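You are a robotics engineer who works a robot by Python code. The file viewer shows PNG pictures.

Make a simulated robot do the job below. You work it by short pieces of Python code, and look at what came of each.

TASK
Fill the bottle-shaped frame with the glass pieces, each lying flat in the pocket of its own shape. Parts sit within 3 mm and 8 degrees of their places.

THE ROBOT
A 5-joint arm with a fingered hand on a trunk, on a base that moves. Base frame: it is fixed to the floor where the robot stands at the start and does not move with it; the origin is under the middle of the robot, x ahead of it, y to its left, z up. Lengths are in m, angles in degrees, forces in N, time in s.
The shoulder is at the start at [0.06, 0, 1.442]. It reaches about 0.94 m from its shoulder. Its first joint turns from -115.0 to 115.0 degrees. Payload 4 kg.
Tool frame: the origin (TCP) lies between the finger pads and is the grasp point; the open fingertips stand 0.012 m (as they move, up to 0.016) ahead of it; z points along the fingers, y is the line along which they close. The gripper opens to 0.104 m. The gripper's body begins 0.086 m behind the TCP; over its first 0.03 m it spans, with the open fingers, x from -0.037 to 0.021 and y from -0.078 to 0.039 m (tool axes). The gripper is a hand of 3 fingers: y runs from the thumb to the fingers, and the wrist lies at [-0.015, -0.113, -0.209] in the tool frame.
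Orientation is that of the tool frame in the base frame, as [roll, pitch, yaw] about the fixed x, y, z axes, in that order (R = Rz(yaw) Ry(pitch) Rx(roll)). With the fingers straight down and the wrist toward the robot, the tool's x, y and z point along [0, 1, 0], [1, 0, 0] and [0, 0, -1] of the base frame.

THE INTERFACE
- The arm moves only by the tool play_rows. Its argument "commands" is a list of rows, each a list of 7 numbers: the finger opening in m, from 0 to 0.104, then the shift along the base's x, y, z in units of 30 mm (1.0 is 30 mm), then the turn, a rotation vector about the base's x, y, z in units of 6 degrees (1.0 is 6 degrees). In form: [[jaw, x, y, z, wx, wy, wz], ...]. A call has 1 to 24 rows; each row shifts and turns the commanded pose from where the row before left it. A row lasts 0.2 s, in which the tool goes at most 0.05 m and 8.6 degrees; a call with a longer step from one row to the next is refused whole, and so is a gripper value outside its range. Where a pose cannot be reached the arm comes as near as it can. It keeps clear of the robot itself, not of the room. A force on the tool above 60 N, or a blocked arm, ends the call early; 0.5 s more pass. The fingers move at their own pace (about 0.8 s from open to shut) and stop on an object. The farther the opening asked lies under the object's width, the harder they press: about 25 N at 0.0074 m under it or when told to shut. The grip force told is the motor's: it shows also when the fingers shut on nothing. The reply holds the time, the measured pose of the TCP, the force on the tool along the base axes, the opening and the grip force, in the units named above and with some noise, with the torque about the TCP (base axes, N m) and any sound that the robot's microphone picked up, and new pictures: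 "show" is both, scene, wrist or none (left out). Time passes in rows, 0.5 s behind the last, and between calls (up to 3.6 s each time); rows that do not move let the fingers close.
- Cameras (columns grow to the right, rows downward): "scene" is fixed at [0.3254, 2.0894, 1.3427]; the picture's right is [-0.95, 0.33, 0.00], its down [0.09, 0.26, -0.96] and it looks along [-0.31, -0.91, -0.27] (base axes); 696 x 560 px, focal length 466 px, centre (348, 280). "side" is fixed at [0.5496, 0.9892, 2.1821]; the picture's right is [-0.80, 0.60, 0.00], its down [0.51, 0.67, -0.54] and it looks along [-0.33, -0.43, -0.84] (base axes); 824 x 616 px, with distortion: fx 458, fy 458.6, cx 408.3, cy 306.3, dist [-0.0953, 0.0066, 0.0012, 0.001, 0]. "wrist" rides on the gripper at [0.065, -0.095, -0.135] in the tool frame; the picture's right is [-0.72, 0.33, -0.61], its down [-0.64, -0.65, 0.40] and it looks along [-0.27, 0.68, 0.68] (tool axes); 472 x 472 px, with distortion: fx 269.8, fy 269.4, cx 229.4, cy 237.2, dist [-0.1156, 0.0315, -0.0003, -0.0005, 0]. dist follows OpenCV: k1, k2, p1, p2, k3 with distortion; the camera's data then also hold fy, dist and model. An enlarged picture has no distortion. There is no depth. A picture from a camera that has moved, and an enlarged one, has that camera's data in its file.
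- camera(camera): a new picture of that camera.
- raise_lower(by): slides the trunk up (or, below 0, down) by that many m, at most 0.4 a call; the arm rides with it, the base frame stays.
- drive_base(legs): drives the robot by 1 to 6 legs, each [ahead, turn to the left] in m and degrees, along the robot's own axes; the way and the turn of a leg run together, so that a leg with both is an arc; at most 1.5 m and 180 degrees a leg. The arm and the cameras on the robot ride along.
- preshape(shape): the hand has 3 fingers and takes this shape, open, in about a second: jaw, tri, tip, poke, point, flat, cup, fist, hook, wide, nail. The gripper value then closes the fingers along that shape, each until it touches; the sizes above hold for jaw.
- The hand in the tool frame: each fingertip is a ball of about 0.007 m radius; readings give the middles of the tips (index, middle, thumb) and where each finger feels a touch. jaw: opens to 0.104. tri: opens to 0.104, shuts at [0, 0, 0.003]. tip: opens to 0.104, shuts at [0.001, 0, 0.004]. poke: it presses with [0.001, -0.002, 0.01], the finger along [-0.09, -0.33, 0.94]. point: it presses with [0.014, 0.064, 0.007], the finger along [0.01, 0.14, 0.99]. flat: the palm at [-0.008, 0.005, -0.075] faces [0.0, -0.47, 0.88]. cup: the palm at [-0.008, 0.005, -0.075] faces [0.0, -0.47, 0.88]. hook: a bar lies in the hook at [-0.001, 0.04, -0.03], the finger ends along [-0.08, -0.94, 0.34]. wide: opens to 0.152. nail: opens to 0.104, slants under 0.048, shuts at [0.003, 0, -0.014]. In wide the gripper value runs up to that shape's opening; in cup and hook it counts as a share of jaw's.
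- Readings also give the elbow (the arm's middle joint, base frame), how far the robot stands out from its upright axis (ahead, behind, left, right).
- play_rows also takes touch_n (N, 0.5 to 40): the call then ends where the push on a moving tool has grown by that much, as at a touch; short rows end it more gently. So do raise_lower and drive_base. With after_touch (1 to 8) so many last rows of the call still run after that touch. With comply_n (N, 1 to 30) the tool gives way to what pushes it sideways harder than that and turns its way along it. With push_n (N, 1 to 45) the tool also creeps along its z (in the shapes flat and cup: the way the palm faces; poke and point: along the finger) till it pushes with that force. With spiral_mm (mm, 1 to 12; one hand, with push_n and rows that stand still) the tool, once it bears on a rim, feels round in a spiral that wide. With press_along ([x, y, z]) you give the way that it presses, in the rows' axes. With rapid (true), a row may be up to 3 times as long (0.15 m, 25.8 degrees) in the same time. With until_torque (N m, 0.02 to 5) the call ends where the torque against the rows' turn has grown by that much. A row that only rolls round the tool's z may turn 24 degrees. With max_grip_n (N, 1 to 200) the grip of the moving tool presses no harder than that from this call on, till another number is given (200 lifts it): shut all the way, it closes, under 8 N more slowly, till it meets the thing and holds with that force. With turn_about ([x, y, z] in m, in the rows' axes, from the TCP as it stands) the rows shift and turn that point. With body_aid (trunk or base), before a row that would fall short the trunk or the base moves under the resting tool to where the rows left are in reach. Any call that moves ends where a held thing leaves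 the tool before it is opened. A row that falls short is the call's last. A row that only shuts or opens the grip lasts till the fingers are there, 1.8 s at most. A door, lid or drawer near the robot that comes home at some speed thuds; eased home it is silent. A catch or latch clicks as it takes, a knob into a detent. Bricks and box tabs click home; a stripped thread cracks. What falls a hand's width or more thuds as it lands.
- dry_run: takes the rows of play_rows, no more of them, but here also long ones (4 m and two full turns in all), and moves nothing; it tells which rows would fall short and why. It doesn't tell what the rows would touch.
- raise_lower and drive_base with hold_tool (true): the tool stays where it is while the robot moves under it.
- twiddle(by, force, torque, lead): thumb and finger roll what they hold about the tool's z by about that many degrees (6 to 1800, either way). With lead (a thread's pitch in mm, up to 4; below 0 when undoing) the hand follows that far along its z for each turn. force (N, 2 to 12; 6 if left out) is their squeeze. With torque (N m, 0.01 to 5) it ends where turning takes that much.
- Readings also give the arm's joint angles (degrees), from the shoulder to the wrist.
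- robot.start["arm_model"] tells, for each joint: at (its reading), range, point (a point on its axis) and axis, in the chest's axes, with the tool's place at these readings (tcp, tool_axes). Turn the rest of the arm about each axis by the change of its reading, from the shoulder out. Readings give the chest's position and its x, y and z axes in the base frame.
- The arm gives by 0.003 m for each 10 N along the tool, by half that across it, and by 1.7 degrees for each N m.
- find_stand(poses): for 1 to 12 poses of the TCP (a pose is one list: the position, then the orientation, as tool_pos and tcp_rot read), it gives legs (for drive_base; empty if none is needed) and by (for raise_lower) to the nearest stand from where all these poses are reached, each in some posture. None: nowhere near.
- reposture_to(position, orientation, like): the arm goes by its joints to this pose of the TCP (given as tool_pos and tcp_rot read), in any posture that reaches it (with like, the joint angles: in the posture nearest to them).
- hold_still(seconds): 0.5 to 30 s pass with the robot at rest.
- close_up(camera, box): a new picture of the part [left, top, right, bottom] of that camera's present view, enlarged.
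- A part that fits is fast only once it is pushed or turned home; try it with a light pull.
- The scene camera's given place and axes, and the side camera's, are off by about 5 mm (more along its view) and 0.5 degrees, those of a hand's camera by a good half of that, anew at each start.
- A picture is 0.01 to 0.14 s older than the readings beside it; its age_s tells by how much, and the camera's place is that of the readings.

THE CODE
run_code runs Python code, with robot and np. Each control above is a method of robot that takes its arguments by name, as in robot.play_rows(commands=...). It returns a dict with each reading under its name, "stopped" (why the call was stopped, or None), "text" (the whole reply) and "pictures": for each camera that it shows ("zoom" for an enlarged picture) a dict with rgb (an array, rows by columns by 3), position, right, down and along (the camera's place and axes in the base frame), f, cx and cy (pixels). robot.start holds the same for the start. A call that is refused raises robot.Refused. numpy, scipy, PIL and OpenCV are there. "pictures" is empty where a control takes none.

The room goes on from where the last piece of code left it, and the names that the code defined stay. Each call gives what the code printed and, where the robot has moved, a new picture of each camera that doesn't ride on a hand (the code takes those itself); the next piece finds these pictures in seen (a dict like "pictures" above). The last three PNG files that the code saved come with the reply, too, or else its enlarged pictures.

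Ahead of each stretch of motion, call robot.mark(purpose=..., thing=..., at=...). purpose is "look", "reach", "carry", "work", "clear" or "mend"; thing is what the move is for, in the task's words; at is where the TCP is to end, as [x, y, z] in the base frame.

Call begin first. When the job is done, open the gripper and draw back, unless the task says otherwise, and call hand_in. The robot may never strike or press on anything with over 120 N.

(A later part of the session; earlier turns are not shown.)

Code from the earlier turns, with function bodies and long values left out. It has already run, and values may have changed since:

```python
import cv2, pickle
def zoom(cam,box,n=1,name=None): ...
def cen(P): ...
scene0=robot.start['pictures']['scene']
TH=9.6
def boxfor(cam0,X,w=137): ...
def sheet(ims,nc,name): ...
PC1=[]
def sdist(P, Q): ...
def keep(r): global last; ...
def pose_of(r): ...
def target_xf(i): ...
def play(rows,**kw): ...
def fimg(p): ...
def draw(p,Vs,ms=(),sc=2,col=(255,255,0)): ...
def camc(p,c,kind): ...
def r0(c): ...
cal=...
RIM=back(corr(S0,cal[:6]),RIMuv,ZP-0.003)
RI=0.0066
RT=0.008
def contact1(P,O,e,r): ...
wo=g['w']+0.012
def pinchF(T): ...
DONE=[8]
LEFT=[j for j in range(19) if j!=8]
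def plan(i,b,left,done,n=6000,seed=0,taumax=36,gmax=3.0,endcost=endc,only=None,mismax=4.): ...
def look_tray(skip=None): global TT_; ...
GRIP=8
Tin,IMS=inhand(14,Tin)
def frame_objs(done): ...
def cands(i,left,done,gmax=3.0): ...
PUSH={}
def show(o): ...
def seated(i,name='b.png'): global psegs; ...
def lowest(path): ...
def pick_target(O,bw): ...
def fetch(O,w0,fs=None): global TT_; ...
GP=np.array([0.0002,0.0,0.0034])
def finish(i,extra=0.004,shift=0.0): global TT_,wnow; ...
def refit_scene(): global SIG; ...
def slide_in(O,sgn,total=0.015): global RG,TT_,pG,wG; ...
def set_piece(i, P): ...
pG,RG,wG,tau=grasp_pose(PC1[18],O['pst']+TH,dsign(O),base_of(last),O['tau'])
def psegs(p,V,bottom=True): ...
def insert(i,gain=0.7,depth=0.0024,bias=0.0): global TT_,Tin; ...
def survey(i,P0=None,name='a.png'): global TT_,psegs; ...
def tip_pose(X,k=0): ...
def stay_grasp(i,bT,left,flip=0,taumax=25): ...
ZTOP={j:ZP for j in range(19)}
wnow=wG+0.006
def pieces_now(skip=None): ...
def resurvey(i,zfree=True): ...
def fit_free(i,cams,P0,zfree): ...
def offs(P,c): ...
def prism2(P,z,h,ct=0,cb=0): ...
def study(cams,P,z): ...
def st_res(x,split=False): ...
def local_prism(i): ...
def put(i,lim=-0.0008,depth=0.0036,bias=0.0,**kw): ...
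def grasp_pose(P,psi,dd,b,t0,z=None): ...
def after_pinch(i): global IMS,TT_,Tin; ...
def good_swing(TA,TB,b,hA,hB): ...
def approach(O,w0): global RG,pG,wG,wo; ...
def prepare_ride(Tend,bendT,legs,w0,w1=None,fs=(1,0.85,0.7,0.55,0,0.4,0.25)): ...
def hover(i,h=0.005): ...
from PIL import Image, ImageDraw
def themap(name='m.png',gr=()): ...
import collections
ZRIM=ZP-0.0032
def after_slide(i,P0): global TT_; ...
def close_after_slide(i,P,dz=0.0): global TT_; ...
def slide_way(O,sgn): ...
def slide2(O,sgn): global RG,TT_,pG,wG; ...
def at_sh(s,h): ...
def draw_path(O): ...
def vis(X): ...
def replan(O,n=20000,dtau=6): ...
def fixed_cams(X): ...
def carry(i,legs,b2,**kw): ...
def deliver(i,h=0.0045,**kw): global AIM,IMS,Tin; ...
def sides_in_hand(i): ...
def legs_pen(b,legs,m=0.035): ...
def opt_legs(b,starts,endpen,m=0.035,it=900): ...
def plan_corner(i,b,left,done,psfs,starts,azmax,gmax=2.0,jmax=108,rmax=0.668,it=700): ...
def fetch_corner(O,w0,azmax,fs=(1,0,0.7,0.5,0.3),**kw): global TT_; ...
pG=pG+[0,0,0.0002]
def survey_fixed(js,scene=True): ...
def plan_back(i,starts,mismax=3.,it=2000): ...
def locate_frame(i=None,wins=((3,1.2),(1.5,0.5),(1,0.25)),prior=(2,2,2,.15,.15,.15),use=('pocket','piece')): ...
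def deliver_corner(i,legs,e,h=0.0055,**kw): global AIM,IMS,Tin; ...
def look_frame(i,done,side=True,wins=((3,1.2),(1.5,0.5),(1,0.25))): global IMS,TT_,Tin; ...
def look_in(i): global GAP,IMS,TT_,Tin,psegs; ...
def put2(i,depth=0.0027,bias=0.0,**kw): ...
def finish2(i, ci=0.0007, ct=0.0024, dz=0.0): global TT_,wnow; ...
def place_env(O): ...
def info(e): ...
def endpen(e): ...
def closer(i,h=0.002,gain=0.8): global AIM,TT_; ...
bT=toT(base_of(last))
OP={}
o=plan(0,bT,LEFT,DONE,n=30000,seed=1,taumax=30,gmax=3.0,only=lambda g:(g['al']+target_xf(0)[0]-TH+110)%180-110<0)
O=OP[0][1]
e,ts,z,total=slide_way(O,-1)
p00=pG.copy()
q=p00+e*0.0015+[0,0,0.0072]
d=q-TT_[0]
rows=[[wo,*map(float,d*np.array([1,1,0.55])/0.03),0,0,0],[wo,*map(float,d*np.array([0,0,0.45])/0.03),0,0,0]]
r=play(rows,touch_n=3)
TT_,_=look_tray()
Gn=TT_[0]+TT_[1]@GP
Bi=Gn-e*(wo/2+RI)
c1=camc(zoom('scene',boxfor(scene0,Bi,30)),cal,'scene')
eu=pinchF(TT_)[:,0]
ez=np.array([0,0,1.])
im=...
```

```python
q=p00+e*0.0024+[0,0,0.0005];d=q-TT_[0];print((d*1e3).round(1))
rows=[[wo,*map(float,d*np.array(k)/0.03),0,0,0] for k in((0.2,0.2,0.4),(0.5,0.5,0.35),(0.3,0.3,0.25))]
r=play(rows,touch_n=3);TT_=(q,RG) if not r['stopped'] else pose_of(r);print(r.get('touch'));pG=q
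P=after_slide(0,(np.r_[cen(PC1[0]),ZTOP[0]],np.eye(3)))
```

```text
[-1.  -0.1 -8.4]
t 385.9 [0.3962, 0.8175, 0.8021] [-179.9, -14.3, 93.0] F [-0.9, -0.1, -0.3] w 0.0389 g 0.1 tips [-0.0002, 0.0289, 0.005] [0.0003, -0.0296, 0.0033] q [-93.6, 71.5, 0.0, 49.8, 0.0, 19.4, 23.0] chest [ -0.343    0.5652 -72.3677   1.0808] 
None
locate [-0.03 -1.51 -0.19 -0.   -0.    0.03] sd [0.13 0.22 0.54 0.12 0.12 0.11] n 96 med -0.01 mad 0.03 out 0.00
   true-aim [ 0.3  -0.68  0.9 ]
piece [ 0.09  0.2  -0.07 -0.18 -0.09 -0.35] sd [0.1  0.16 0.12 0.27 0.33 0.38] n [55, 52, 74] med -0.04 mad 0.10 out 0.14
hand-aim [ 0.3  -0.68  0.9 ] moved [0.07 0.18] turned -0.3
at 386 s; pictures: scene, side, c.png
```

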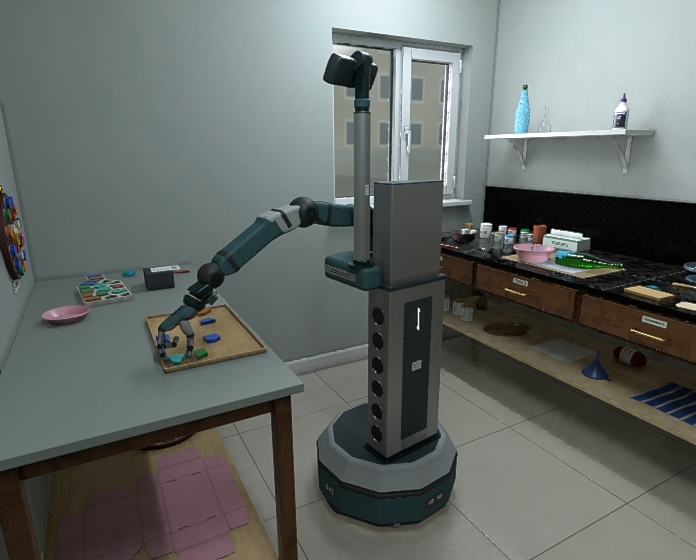

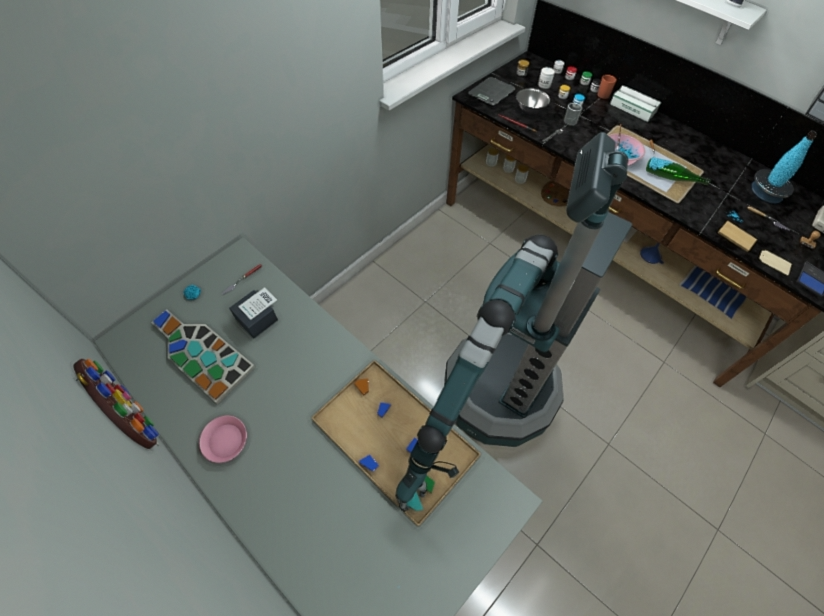

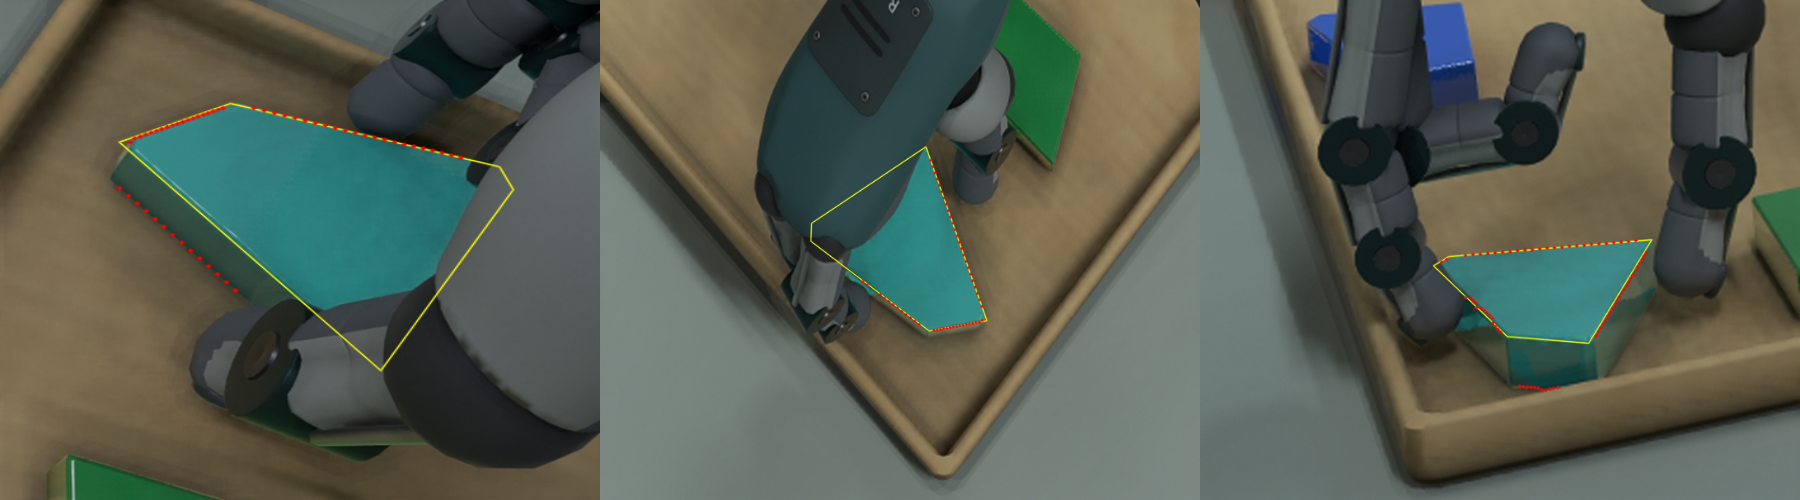

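```python
def close_after_slide(i,P,dz=0.0):
    global TT_
    set_piece(i,P);F=pinchF(TT_);G=TT_[0]+TT_[1]@GP
    ee=F[:2,0];Oq=G[:2]+ee*((cen(PC1[i])-G[:2])@ee)
    s1,_=contact1(PC1[i],Oq,ee,RI);s2,_=contact1(PC1[i],Oq,-ee,RT);mid=Oq+ee*((s1-RI)-(s2-RT))/2
    print('piece will move',((G[:2]-mid)*1e3).round(1),'line off centre %.1f'%(((G[:2]-cen(PC1[i]))@F[:2,1])*1e3),'w %.1f'%((s1-RI+s2-RT)*1e3));PC1[i]=PC1[i]+(G[:2]-mid)
    r=play(([[wo,0,0,float(dz/0.03),0,0,0]] if dz else [])+[[0.0,0,0,0,0,0,0]],max_grip_n=GRIP);TT_=(TT_[0]+[0,0,dz],TT_[1]);print('   touch',r.get('touch'))
    return after_pinch(i)
close_after_slide(0,P,-0.0011);print(last['width'],wG)
```

```text
piece will move [-2.2 -0.1] line off centre 1.1 w 35.9
t 387.2 [0.3974, 0.8165, 0.8011] [-179.9, -14.3, 93.0] F [-0.5, -0.7, -0.6] w 0.0314 g 7.7 tips [-0.0001, 0.0229, 0.0039] [0.0004, -0.0237, 0.0026] q [-93.6, 71.7, 0.0, 49.6, 0.0, 19.4, 23.0] chest [ -0.3429   0.5653 -72.3677   1.0808] 
   touch [[-0.0013, 0.0184, 0.0046], None, [-0.0016, -0.017, 0.0028]]
locate [-0.57 -0.43 -0.39 -0.   -0.    0.01] sd [0.13 0.22 0.53 0.12 0.12 0.11] n 96 med -0.02 mad 0.03 out 0.00
   true-aim [ 0.23  0.15 -0.22]
piece [ 1.51 -0.66 -0.07 -0.16  0.01  0.65] sd [0.16 0.16 0.12 0.29 0.36 0.52] n [43, 38, 49] med -0.03 mad 0.09 out 0.07
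   pinch height over underside 10.8
0.0314 0.035342361180748
at 387 s; pictures: scene, side, c.png
```

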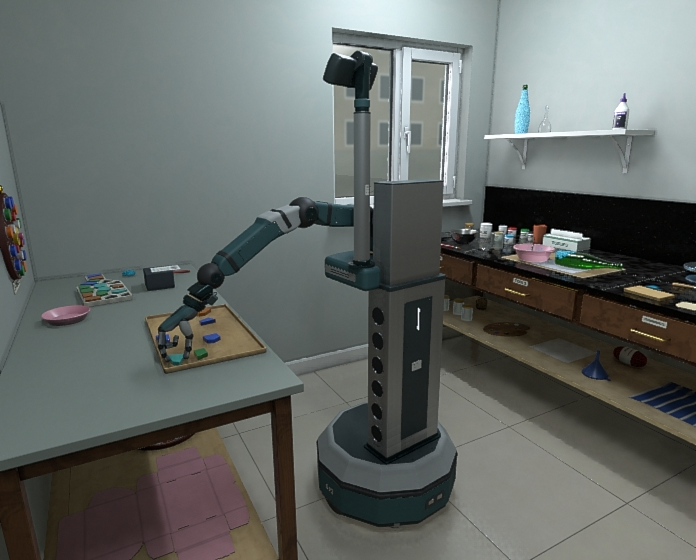

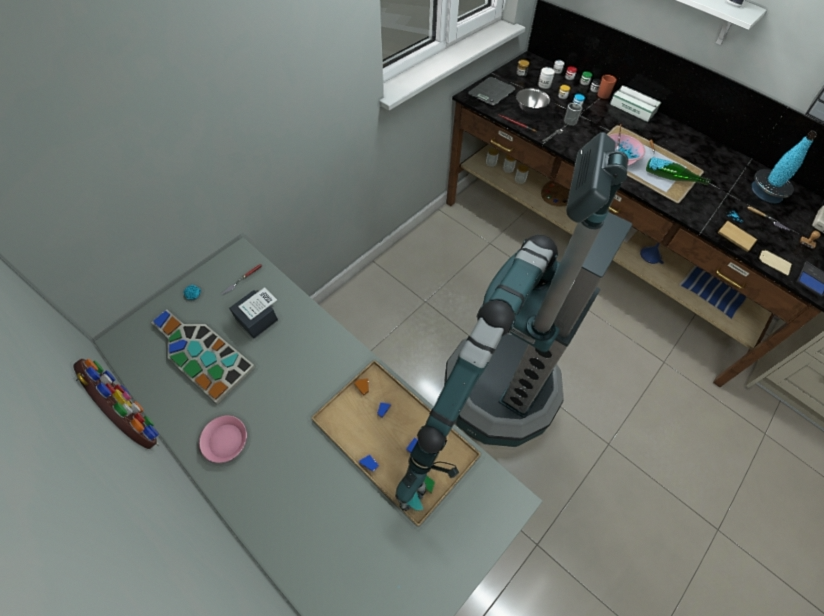

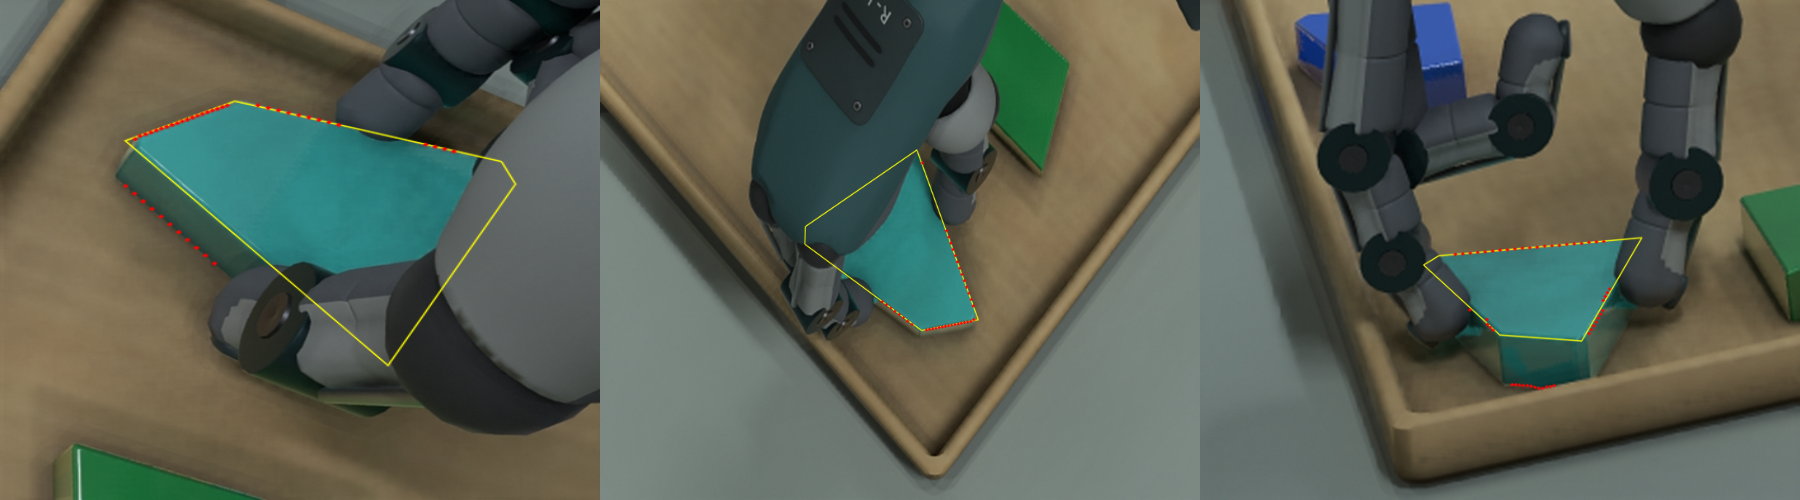

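```python
g_,low=deliver(0,h=0.0052)
```

```text
place plan cost 3.4 az -18.5 rho 0.66 mis 0.1 [[0.569, 11.171]] [ -0.11    0.062 -70.797] clear 0.142
ride f 1 z 0.93 box 0.04 wall 0.18
   q min [-93.  62.  47.  19.  23.] max [-52.  72.  52.  32.  23.] box 0.190 wall 0.348 every row is in reach
t 390.7 [0.4279, 0.2603, 0.9291] [-180.0, -14.5, 51.4] F [0.7, 0.5, -1.1] w 0.0293 g 8.4 tips [-0.0001, 0.0229, 0.0039] [0.0004, -0.0237, 0.0026] q [-52.2, 61.4, 0.0, 47.9, 0.0, 31.4, 23.3] chest [ -0.3429   0.5652 -72.3623   1.0808] 
   read-aim [-1.46 -0.42 -0.9 ] [-0.03 -0.1  -0.05]
t 394.1 [0.692, -0.1054, 0.928] [-180.0, -14.5, 62.3] F [-0.2, -0.3, -0.5] w 0.031 g 8.0 tips [-0.0001, 0.0229, 0.0039] [-0.0014, -0.023, 0.0028] q [-52.2, 61.6, 0.0, 47.6, 0.0, 31.5, 23.3] chest [ -0.1218   0.0477 -61.4975   1.0815] 
   landed [ -0.112   0.067 -71.097] error [-2.  5.] -0.3 clear 0.144
locateF [-0.4   0.71  0.47 -0.06  0.14 -0.07] sd [0.25 0.27 0.24 0.11 0.11 0.04] {'pocket': 235, 'piece': 394} med -0.06 mad 0.08 out 0.00
   true-aim [-1.74  1.18 -0.66] [-0.06  0.18 -0.08]
piece [-0.22 -0.74 -0.09  0.44  0.08  0.51] sd [0.15 0.17 0.13 0.38 0.44 0.36] n [45, 52, 42] med 0.01 mad 0.10 out 0.00
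   off [ -6.98   1.16 115.28] rot [ 0.31 -0.04  0.11] gaps [-4.88 -2.42  4.58  8.    6.31] low 115.2
tilt 0.6 [-52.  73.  44.  23.  24.]
   q min [-52.  61.  44.  23.  23.] max [-52.  73.  49.  31.  24.] box 0.093 wall 0.183 every row is in reach
t 396.6 [0.6989, -0.1052, 0.8206] [-180.0, -14.5, 62.3] F [-0.4, -0.7, -1.5] w 0.0309 g 7.4 tips [-0.0001, 0.0229, 0.0039] [0.0006, -0.0231, 0.0029] q [-52.2, 73.3, 0.0, 42.9, 0.0, 24.5, 23.3] chest [ -0.122    0.048  -61.4847   1.0815] 
   read-aim [0.71 0.39 2.35] [-0.2   0.08  0.18]
locateF [-0.25  0.46 -0.56 -0.06  0.14  0.04] sd [0.09 0.06 0.18 0.11 0.1  0.05] {'pocket': 226, 'piece': 326} med -0.08 mad 0.10 out 0.02
   true-aim [0.02 0.91 1.15] [-0.24  0.23  0.18]
piece [-0.03  0.41 -0.15  0.51  0.11 -1.  ] sd [0.16 0.17 0.14 0.4  0.46 0.4 ] n [45, 53, 41] med 0.02 mad 0.14 out 0.01
   off [0.07 1.29 6.15] rot [ 0.83 -0.21 -0.82] gaps [-0.2   1.75  2.21  0.77 -0.19] low 5.9
at 397 s; pictures: scene, side, a.png
```

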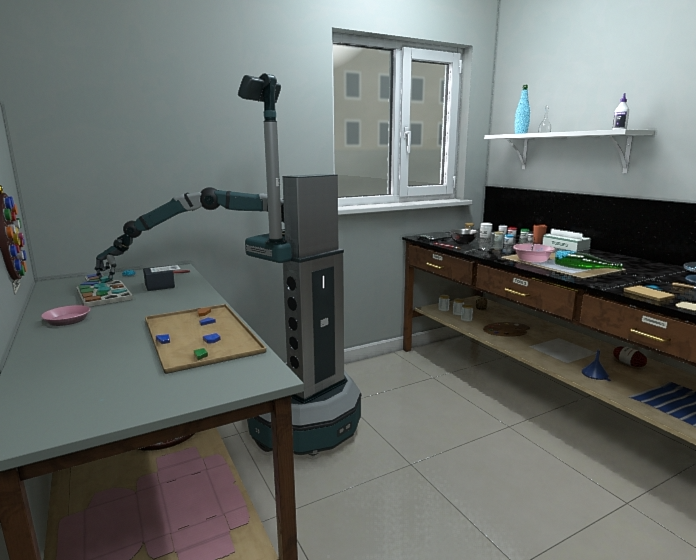

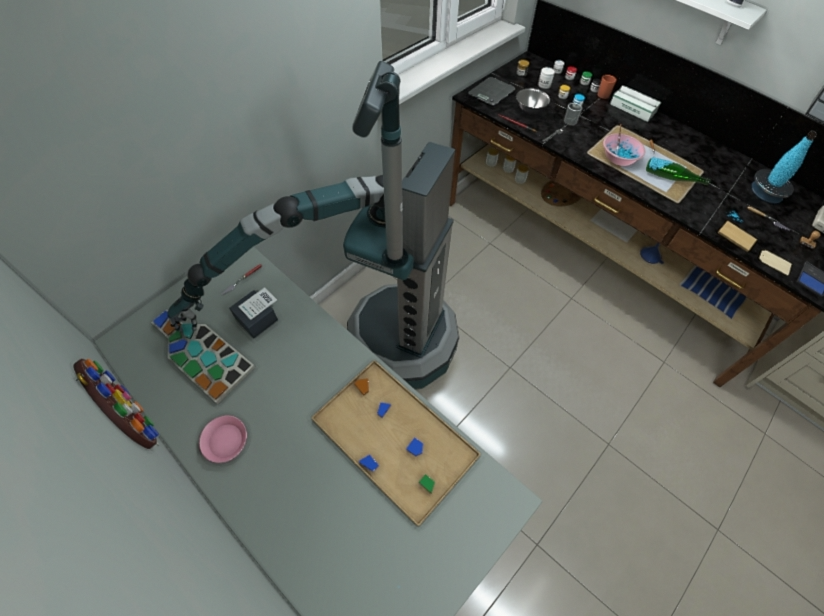

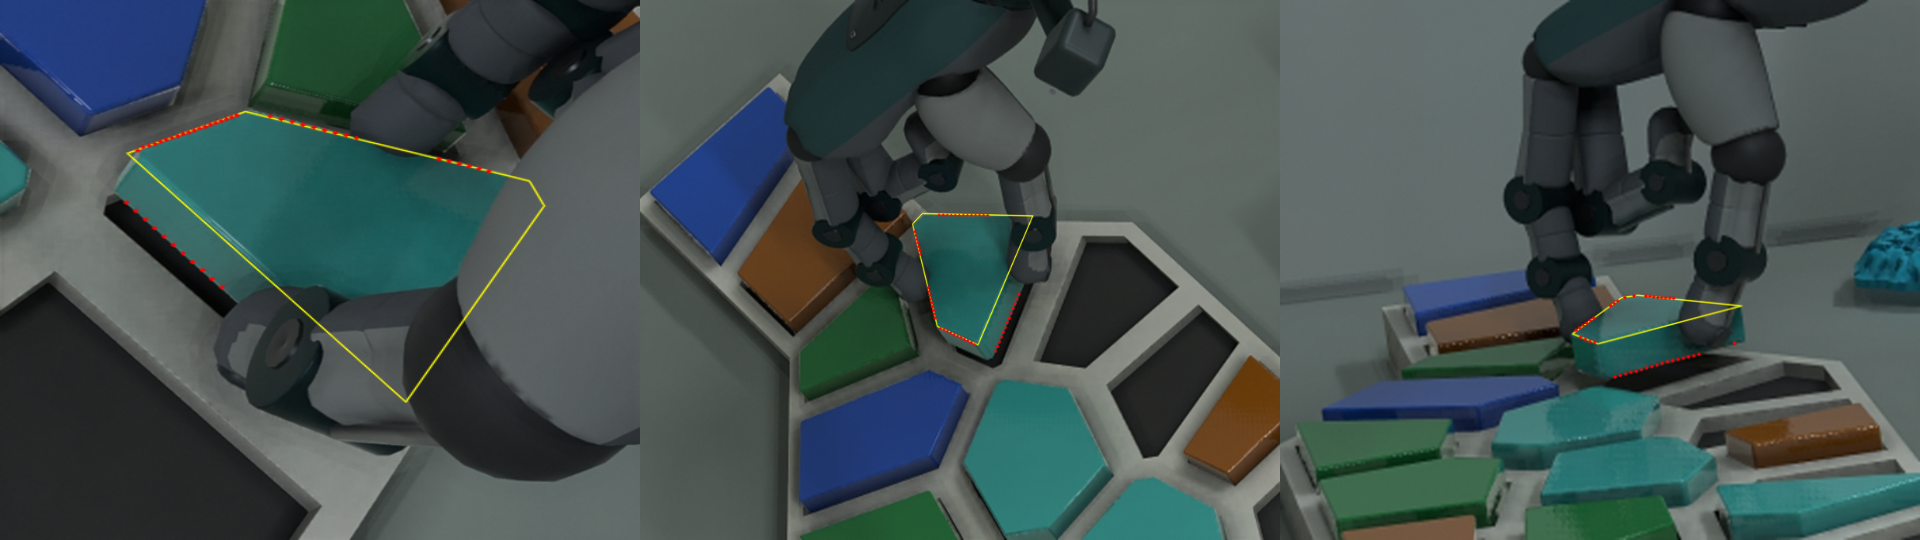

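```python
g_,low=closer(0,0.0022,gain=0.75)
put2(0,depth=0.0027)
```

```text
closer [-0.09 -0.91 -3.99] [-0.54  0.06  0.82]
t 397.2 [0.698, -0.1059, 0.8173] [179.5, -14.2, 63.0] F [-0.4, -0.1, 0.2] w 0.0309 g 7.6 tips [-0.0001, 0.0229, 0.0039] [0.0006, -0.0231, 0.0029] q [-52.2, 73.5, 0.0, 43.2, 0.0, 23.6, 22.5] chest [ -0.1221   0.0481 -61.4847   1.0815] 
locateF [ 0.57 -0.13 -0.94 -0.09  0.07  0.04] sd [0.09 0.06 0.19 0.11 0.11 0.05] {'pocket': 227, 'piece': 281} med -0.06 mad 0.10 out 0.01
   true-aim [ 0.11 -0.27  0.47] [-0.02 -0.41 -0.22]
piece [ 0.03 -0.11  0.16  0.02  0.2  -0.09] sd [0.14 0.15 0.14 0.39 0.45 0.34] n [44, 52, 39] med 0.01 mad 0.07 out 0.01
   off [ 0.17 -0.08  2.84] rot [ 0.38 -0.38 -0.31] gaps [1.03 0.9  0.87 0.67 0.71] low 2.7
insert [-0.15  0.04 -5.4 ] [-0.  0.  0.] tilt 0.3
t 398.4 [0.6984, -0.107, 0.8113] [179.6, -14.2, 63.0] F [0.3, 1.0, 0.6] w 0.0309 g 7.6 tips [-0.0001, 0.0229, 0.0039] [0.0006, -0.0231, 0.0029] q [-52.1, 74.1, 0.0, 43.1, 0.0, 23.2, 22.5] chest [ -0.1221   0.0481 -61.4769   1.0815] 
locateF [ 0.03  0.64 -0.21 -0.09  0.04  0.01] sd [0.09 0.06 0.19 0.11 0.11 0.05] {'pocket': 206, 'piece': 281} med -0.05 mad 0.10 out 0.00
piece [ 0.15 -0.18  0.03 -3.39 -0.07  0.37] sd [0.18 0.18 0.18 0.45 0.53 0.36] n [33, 39, 21] med -0.01 mad 0.07 out 0.00
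   off [-0.44 -1.13 -2.11] rot [-2.64  1.12  0.05] gaps [ 1.44 -0.22  0.11  1.21  1.96] low -3.8
highest corner -0.7 gap -0.22 [[-0.001, 0.0188, 0.0041], None, [-0.0018, -0.0186, 0.0036]]
NOT RELEASED
at 398 s; pictures: scene, side, a.png
```

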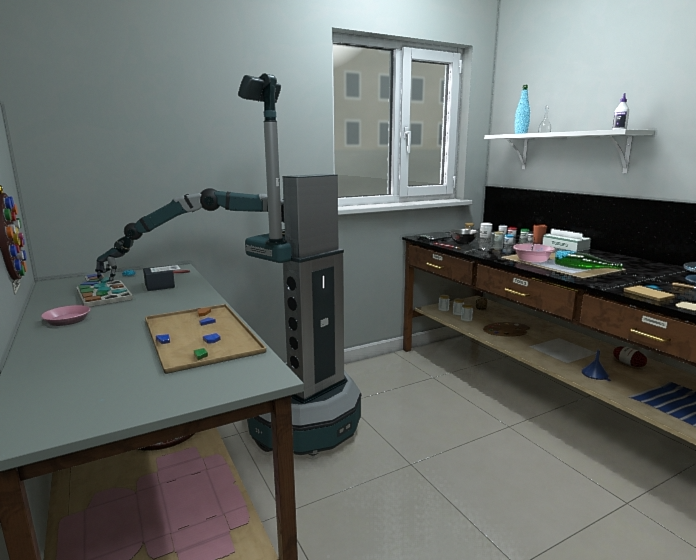

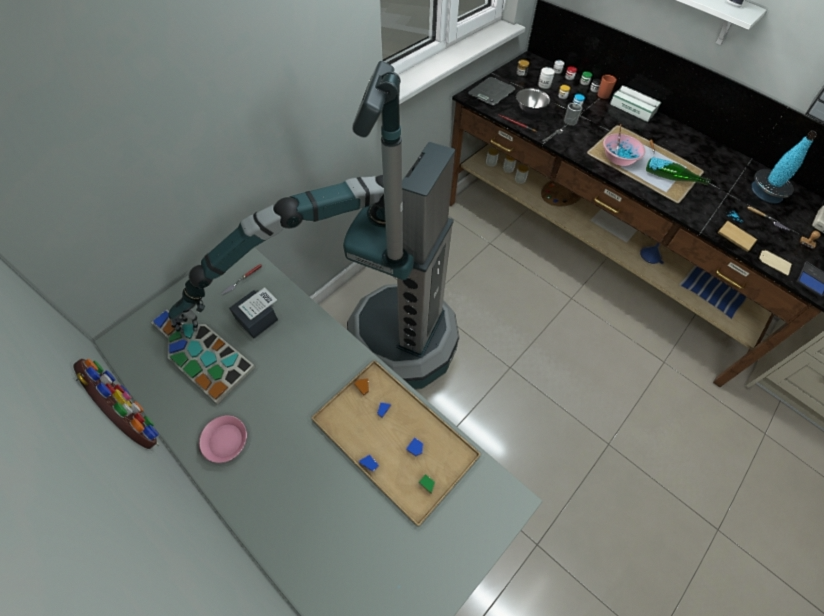

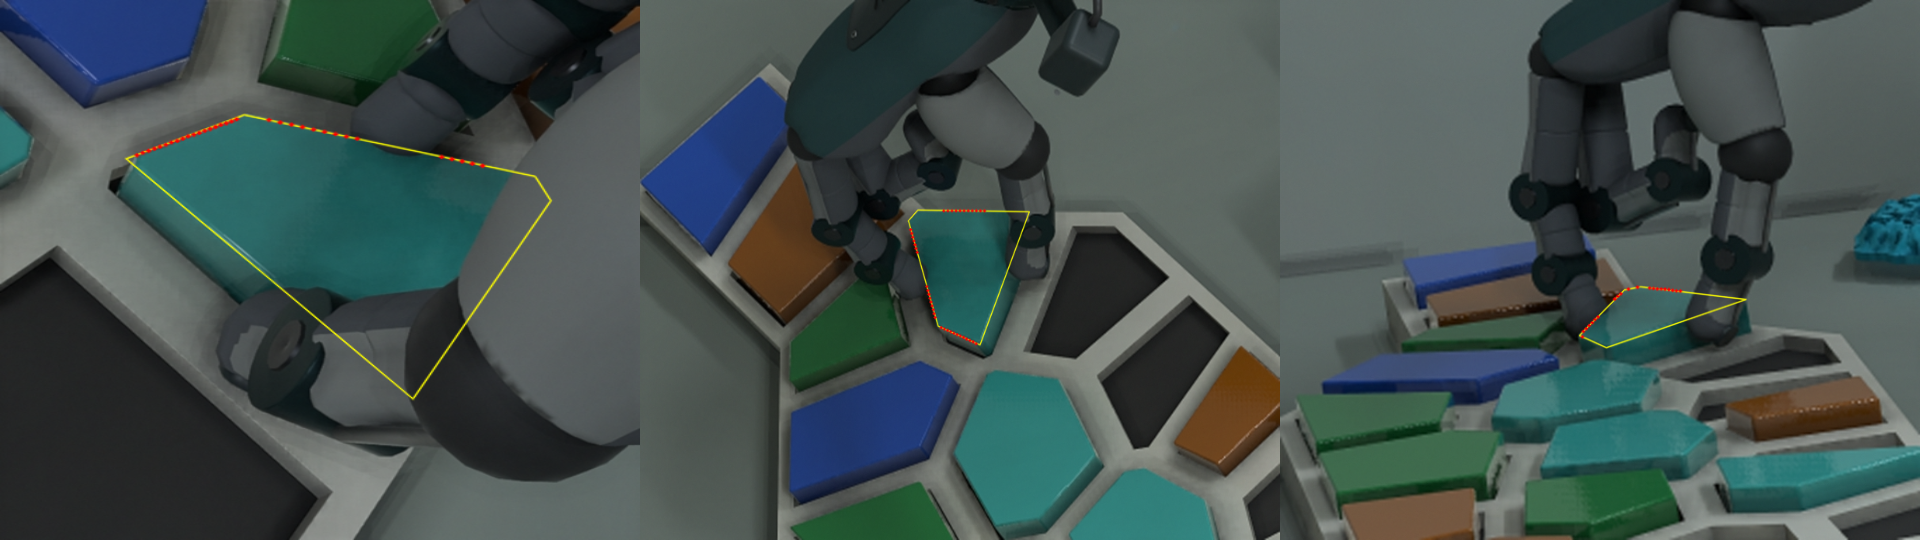

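```python
def nudge(i,d):
    global TT_
    d=np.array(d)*1e-3;r=play([[0.0,*map(float,d/0.03),0,0,0],[0.0,0,0,0,0,0,0]],touch_n=3);TT_=(TT_[0]+d,TT_[1])
    hi=look_in(i);print('highest corner %.1f gap %.2f'%(hi*1e3,GAP*1e3));sheet([cv2.resize(x,(640,540)) for x in IMS],3,'a.png');return hi
hi=nudge(0,[0.55,1.25,0.0])
```

```text
t 399.0 [0.6987, -0.1065, 0.8111] [179.6, -14.2, 63.0] F [0.0, -1.0, 2.2] w 0.0309 g 8.5 tips [-0.0001, 0.0229, 0.0039] [0.0006, -0.0231, 0.0029] q [-52.2, 74.3, 0.0, 42.6, 0.0, 23.5, 22.5] chest [ -0.1223   0.048  -61.4897   1.0815] 
locateF [-0.04  0.69 -0.2  -0.08  0.05  0.02] sd [0.09 0.06 0.19 0.11 0.11 0.05] {'pocket': 208, 'piece': 281} med -0.05 mad 0.09 out 0.00
piece [-0.03 -0.2  -0.1  -0.21  0.06  0.41] sd [0.18 0.18 0.18 0.44 0.54 0.36] n [33, 39, 24] med 0.02 mad 0.09 out 0.00
   off [-0.26 -0.8  -2.35] rot [-2.77  1.31  0.47] gaps [ 1.11 -0.03  0.31  0.89  1.71] low -4.1
highest corner -0.9 gap -0.03
at 399 s; pictures: scene, side, a.png
```

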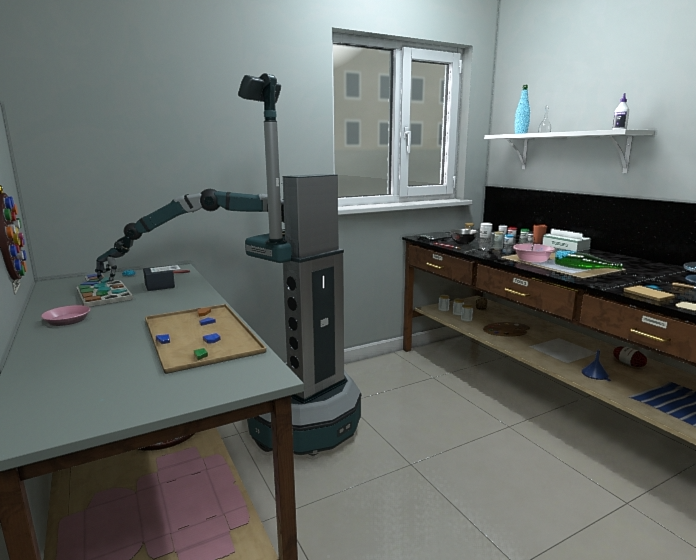

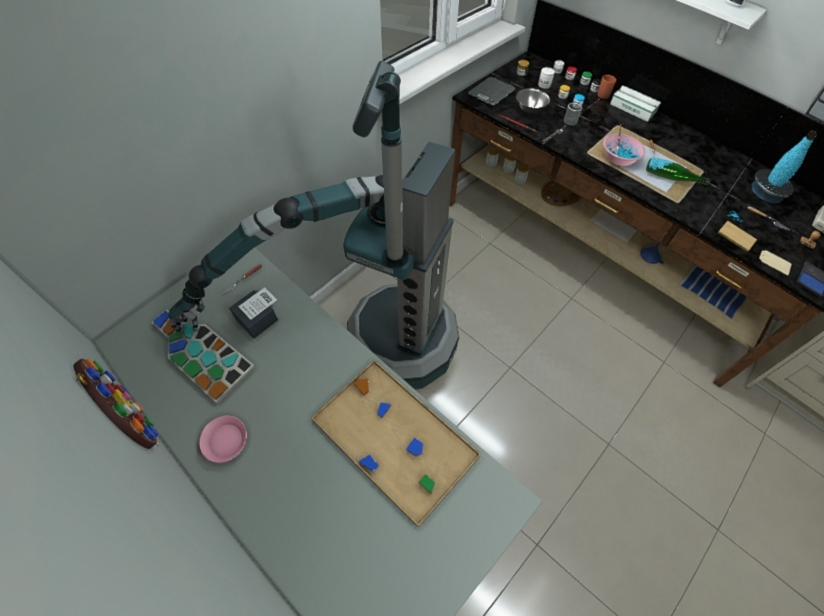

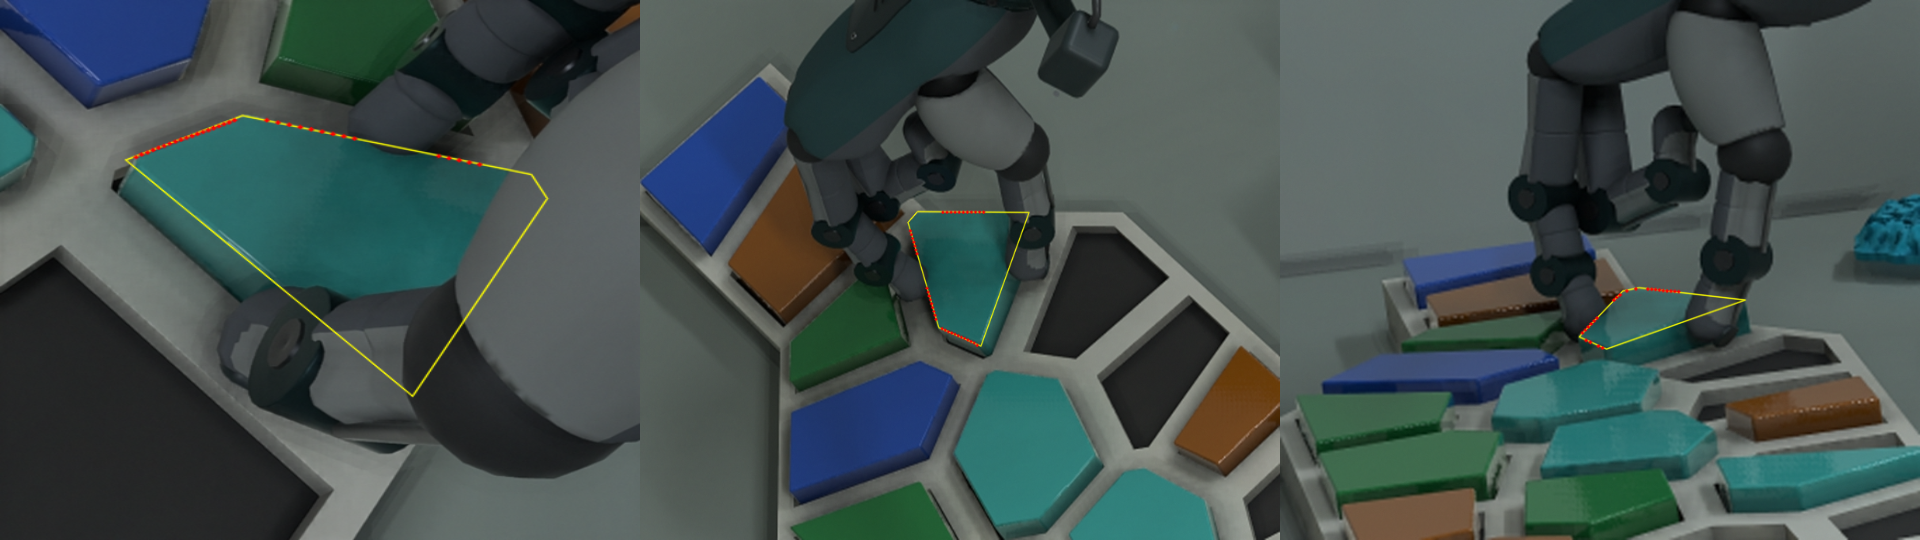

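```python
hi=nudge(0,[0.5,0.9,0.35])
```

```text
t 399.6 [0.6988, -0.1055, 0.8113] [179.7, -14.1, 62.9] F [-0.1, -0.6, 1.8] w 0.0309 g 7.7 tips [-0.0001, 0.0229, 0.0039] [0.0006, -0.0231, 0.0029] q [-52.2, 74.4, 0.0, 42.4, 0.0, 23.8, 22.5] chest [ -0.1223   0.048  -61.4897   1.0815] 
locateF [ 0.14  0.12 -0.75 -0.06  0.08  0.05] sd [0.09 0.06 0.19 0.11 0.11 0.05] {'pocket': 208, 'piece': 281} med -0.06 mad 0.09 out 0.00
piece [ 0.08 -0.11 -0.01  0.09  0.    0.11] sd [0.18 0.18 0.17 0.42 0.53 0.36] n [33, 39, 24] med 0.02 mad 0.07 out 0.00
   off [-0.29 -0.81 -2.46] rot [-2.7   1.38  0.59] gaps [ 1.03 -0.11  0.3   0.87  1.76] low -4.2
highest corner -1.1 gap -0.11
at 400 s; pictures: scene, side, a.png
```

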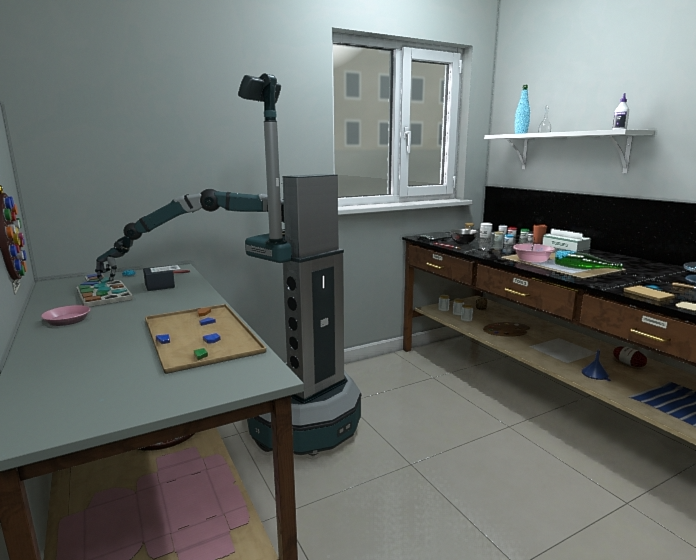

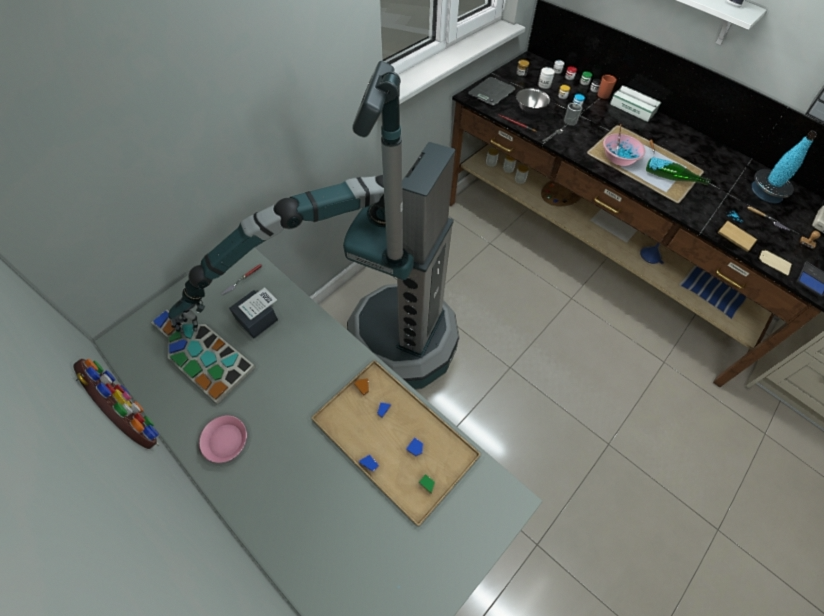

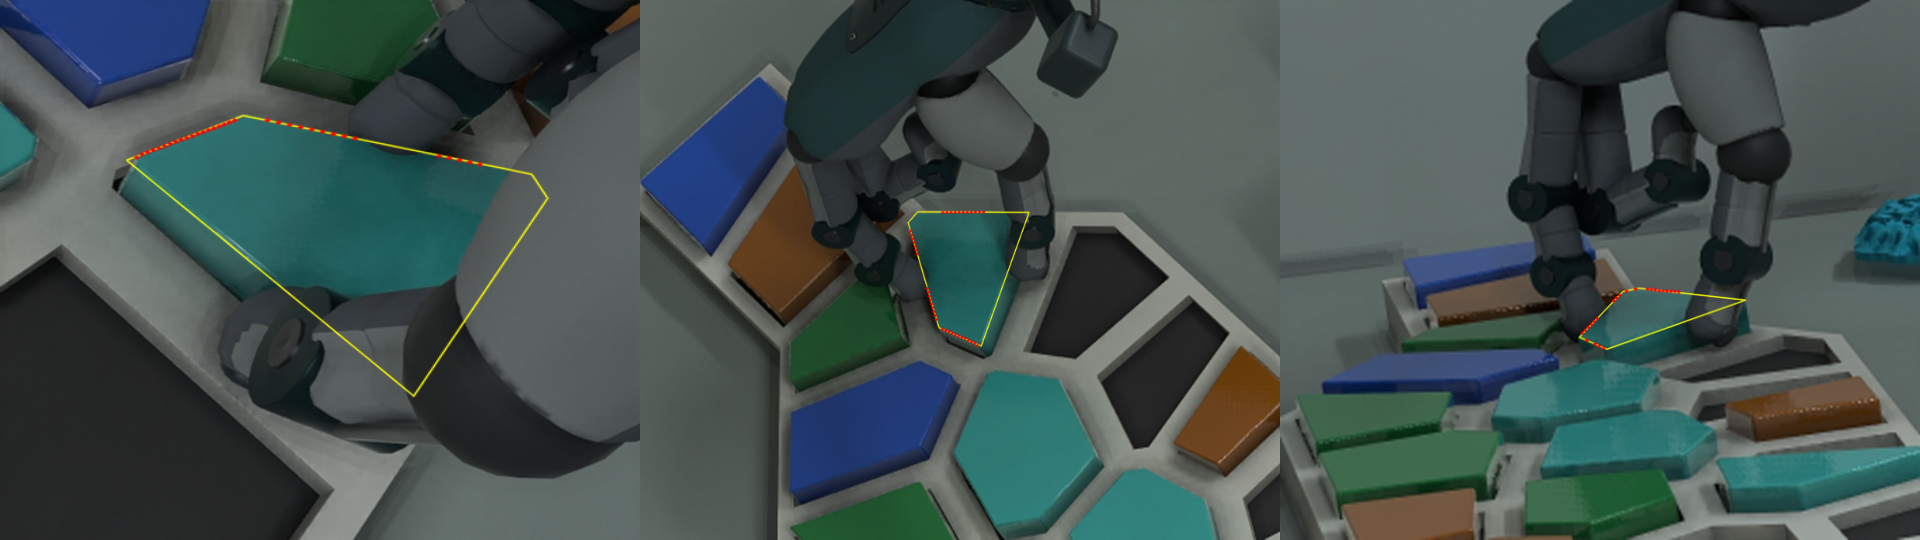

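```python
hi=nudge(0,[0.0,0.0,1.0])
```

```text
t 400.2 [0.6992, -0.1049, 0.8116] [179.8, -14.0, 63.0] F [-1.0, -0.6, 1.9] w 0.0311 g 8.4 tips [-0.0001, 0.0229, 0.0039] [-0.0012, -0.023, 0.0029] q [-52.3, 74.4, 0.0, 42.4, 0.0, 23.8, 22.5] chest [ -0.1222   0.0479 -61.4847   1.0815] 
locateF [-0.3  -0.06 -0.42 -0.04  0.02 -0.05] sd [0.09 0.06 0.19 0.11 0.11 0.05] {'pocket': 205, 'piece': 287} med -0.05 mad 0.10 out 0.01
piece [-0.08 -0.23  0.04  2.01 -0.    0.19] sd [0.18 0.18 0.19 0.48 0.53 0.36] n [33, 39, 20] med 0.02 mad 0.07 out 0.00
   off [-0.    0.28 -2.42] rot [-0.89  0.51  0.82] gaps [0.34 0.81 1.16 0.65 0.95] low -2.9
highest corner -1.9 gap 0.34
at 400 s; pictures: scene, side, a.png
```

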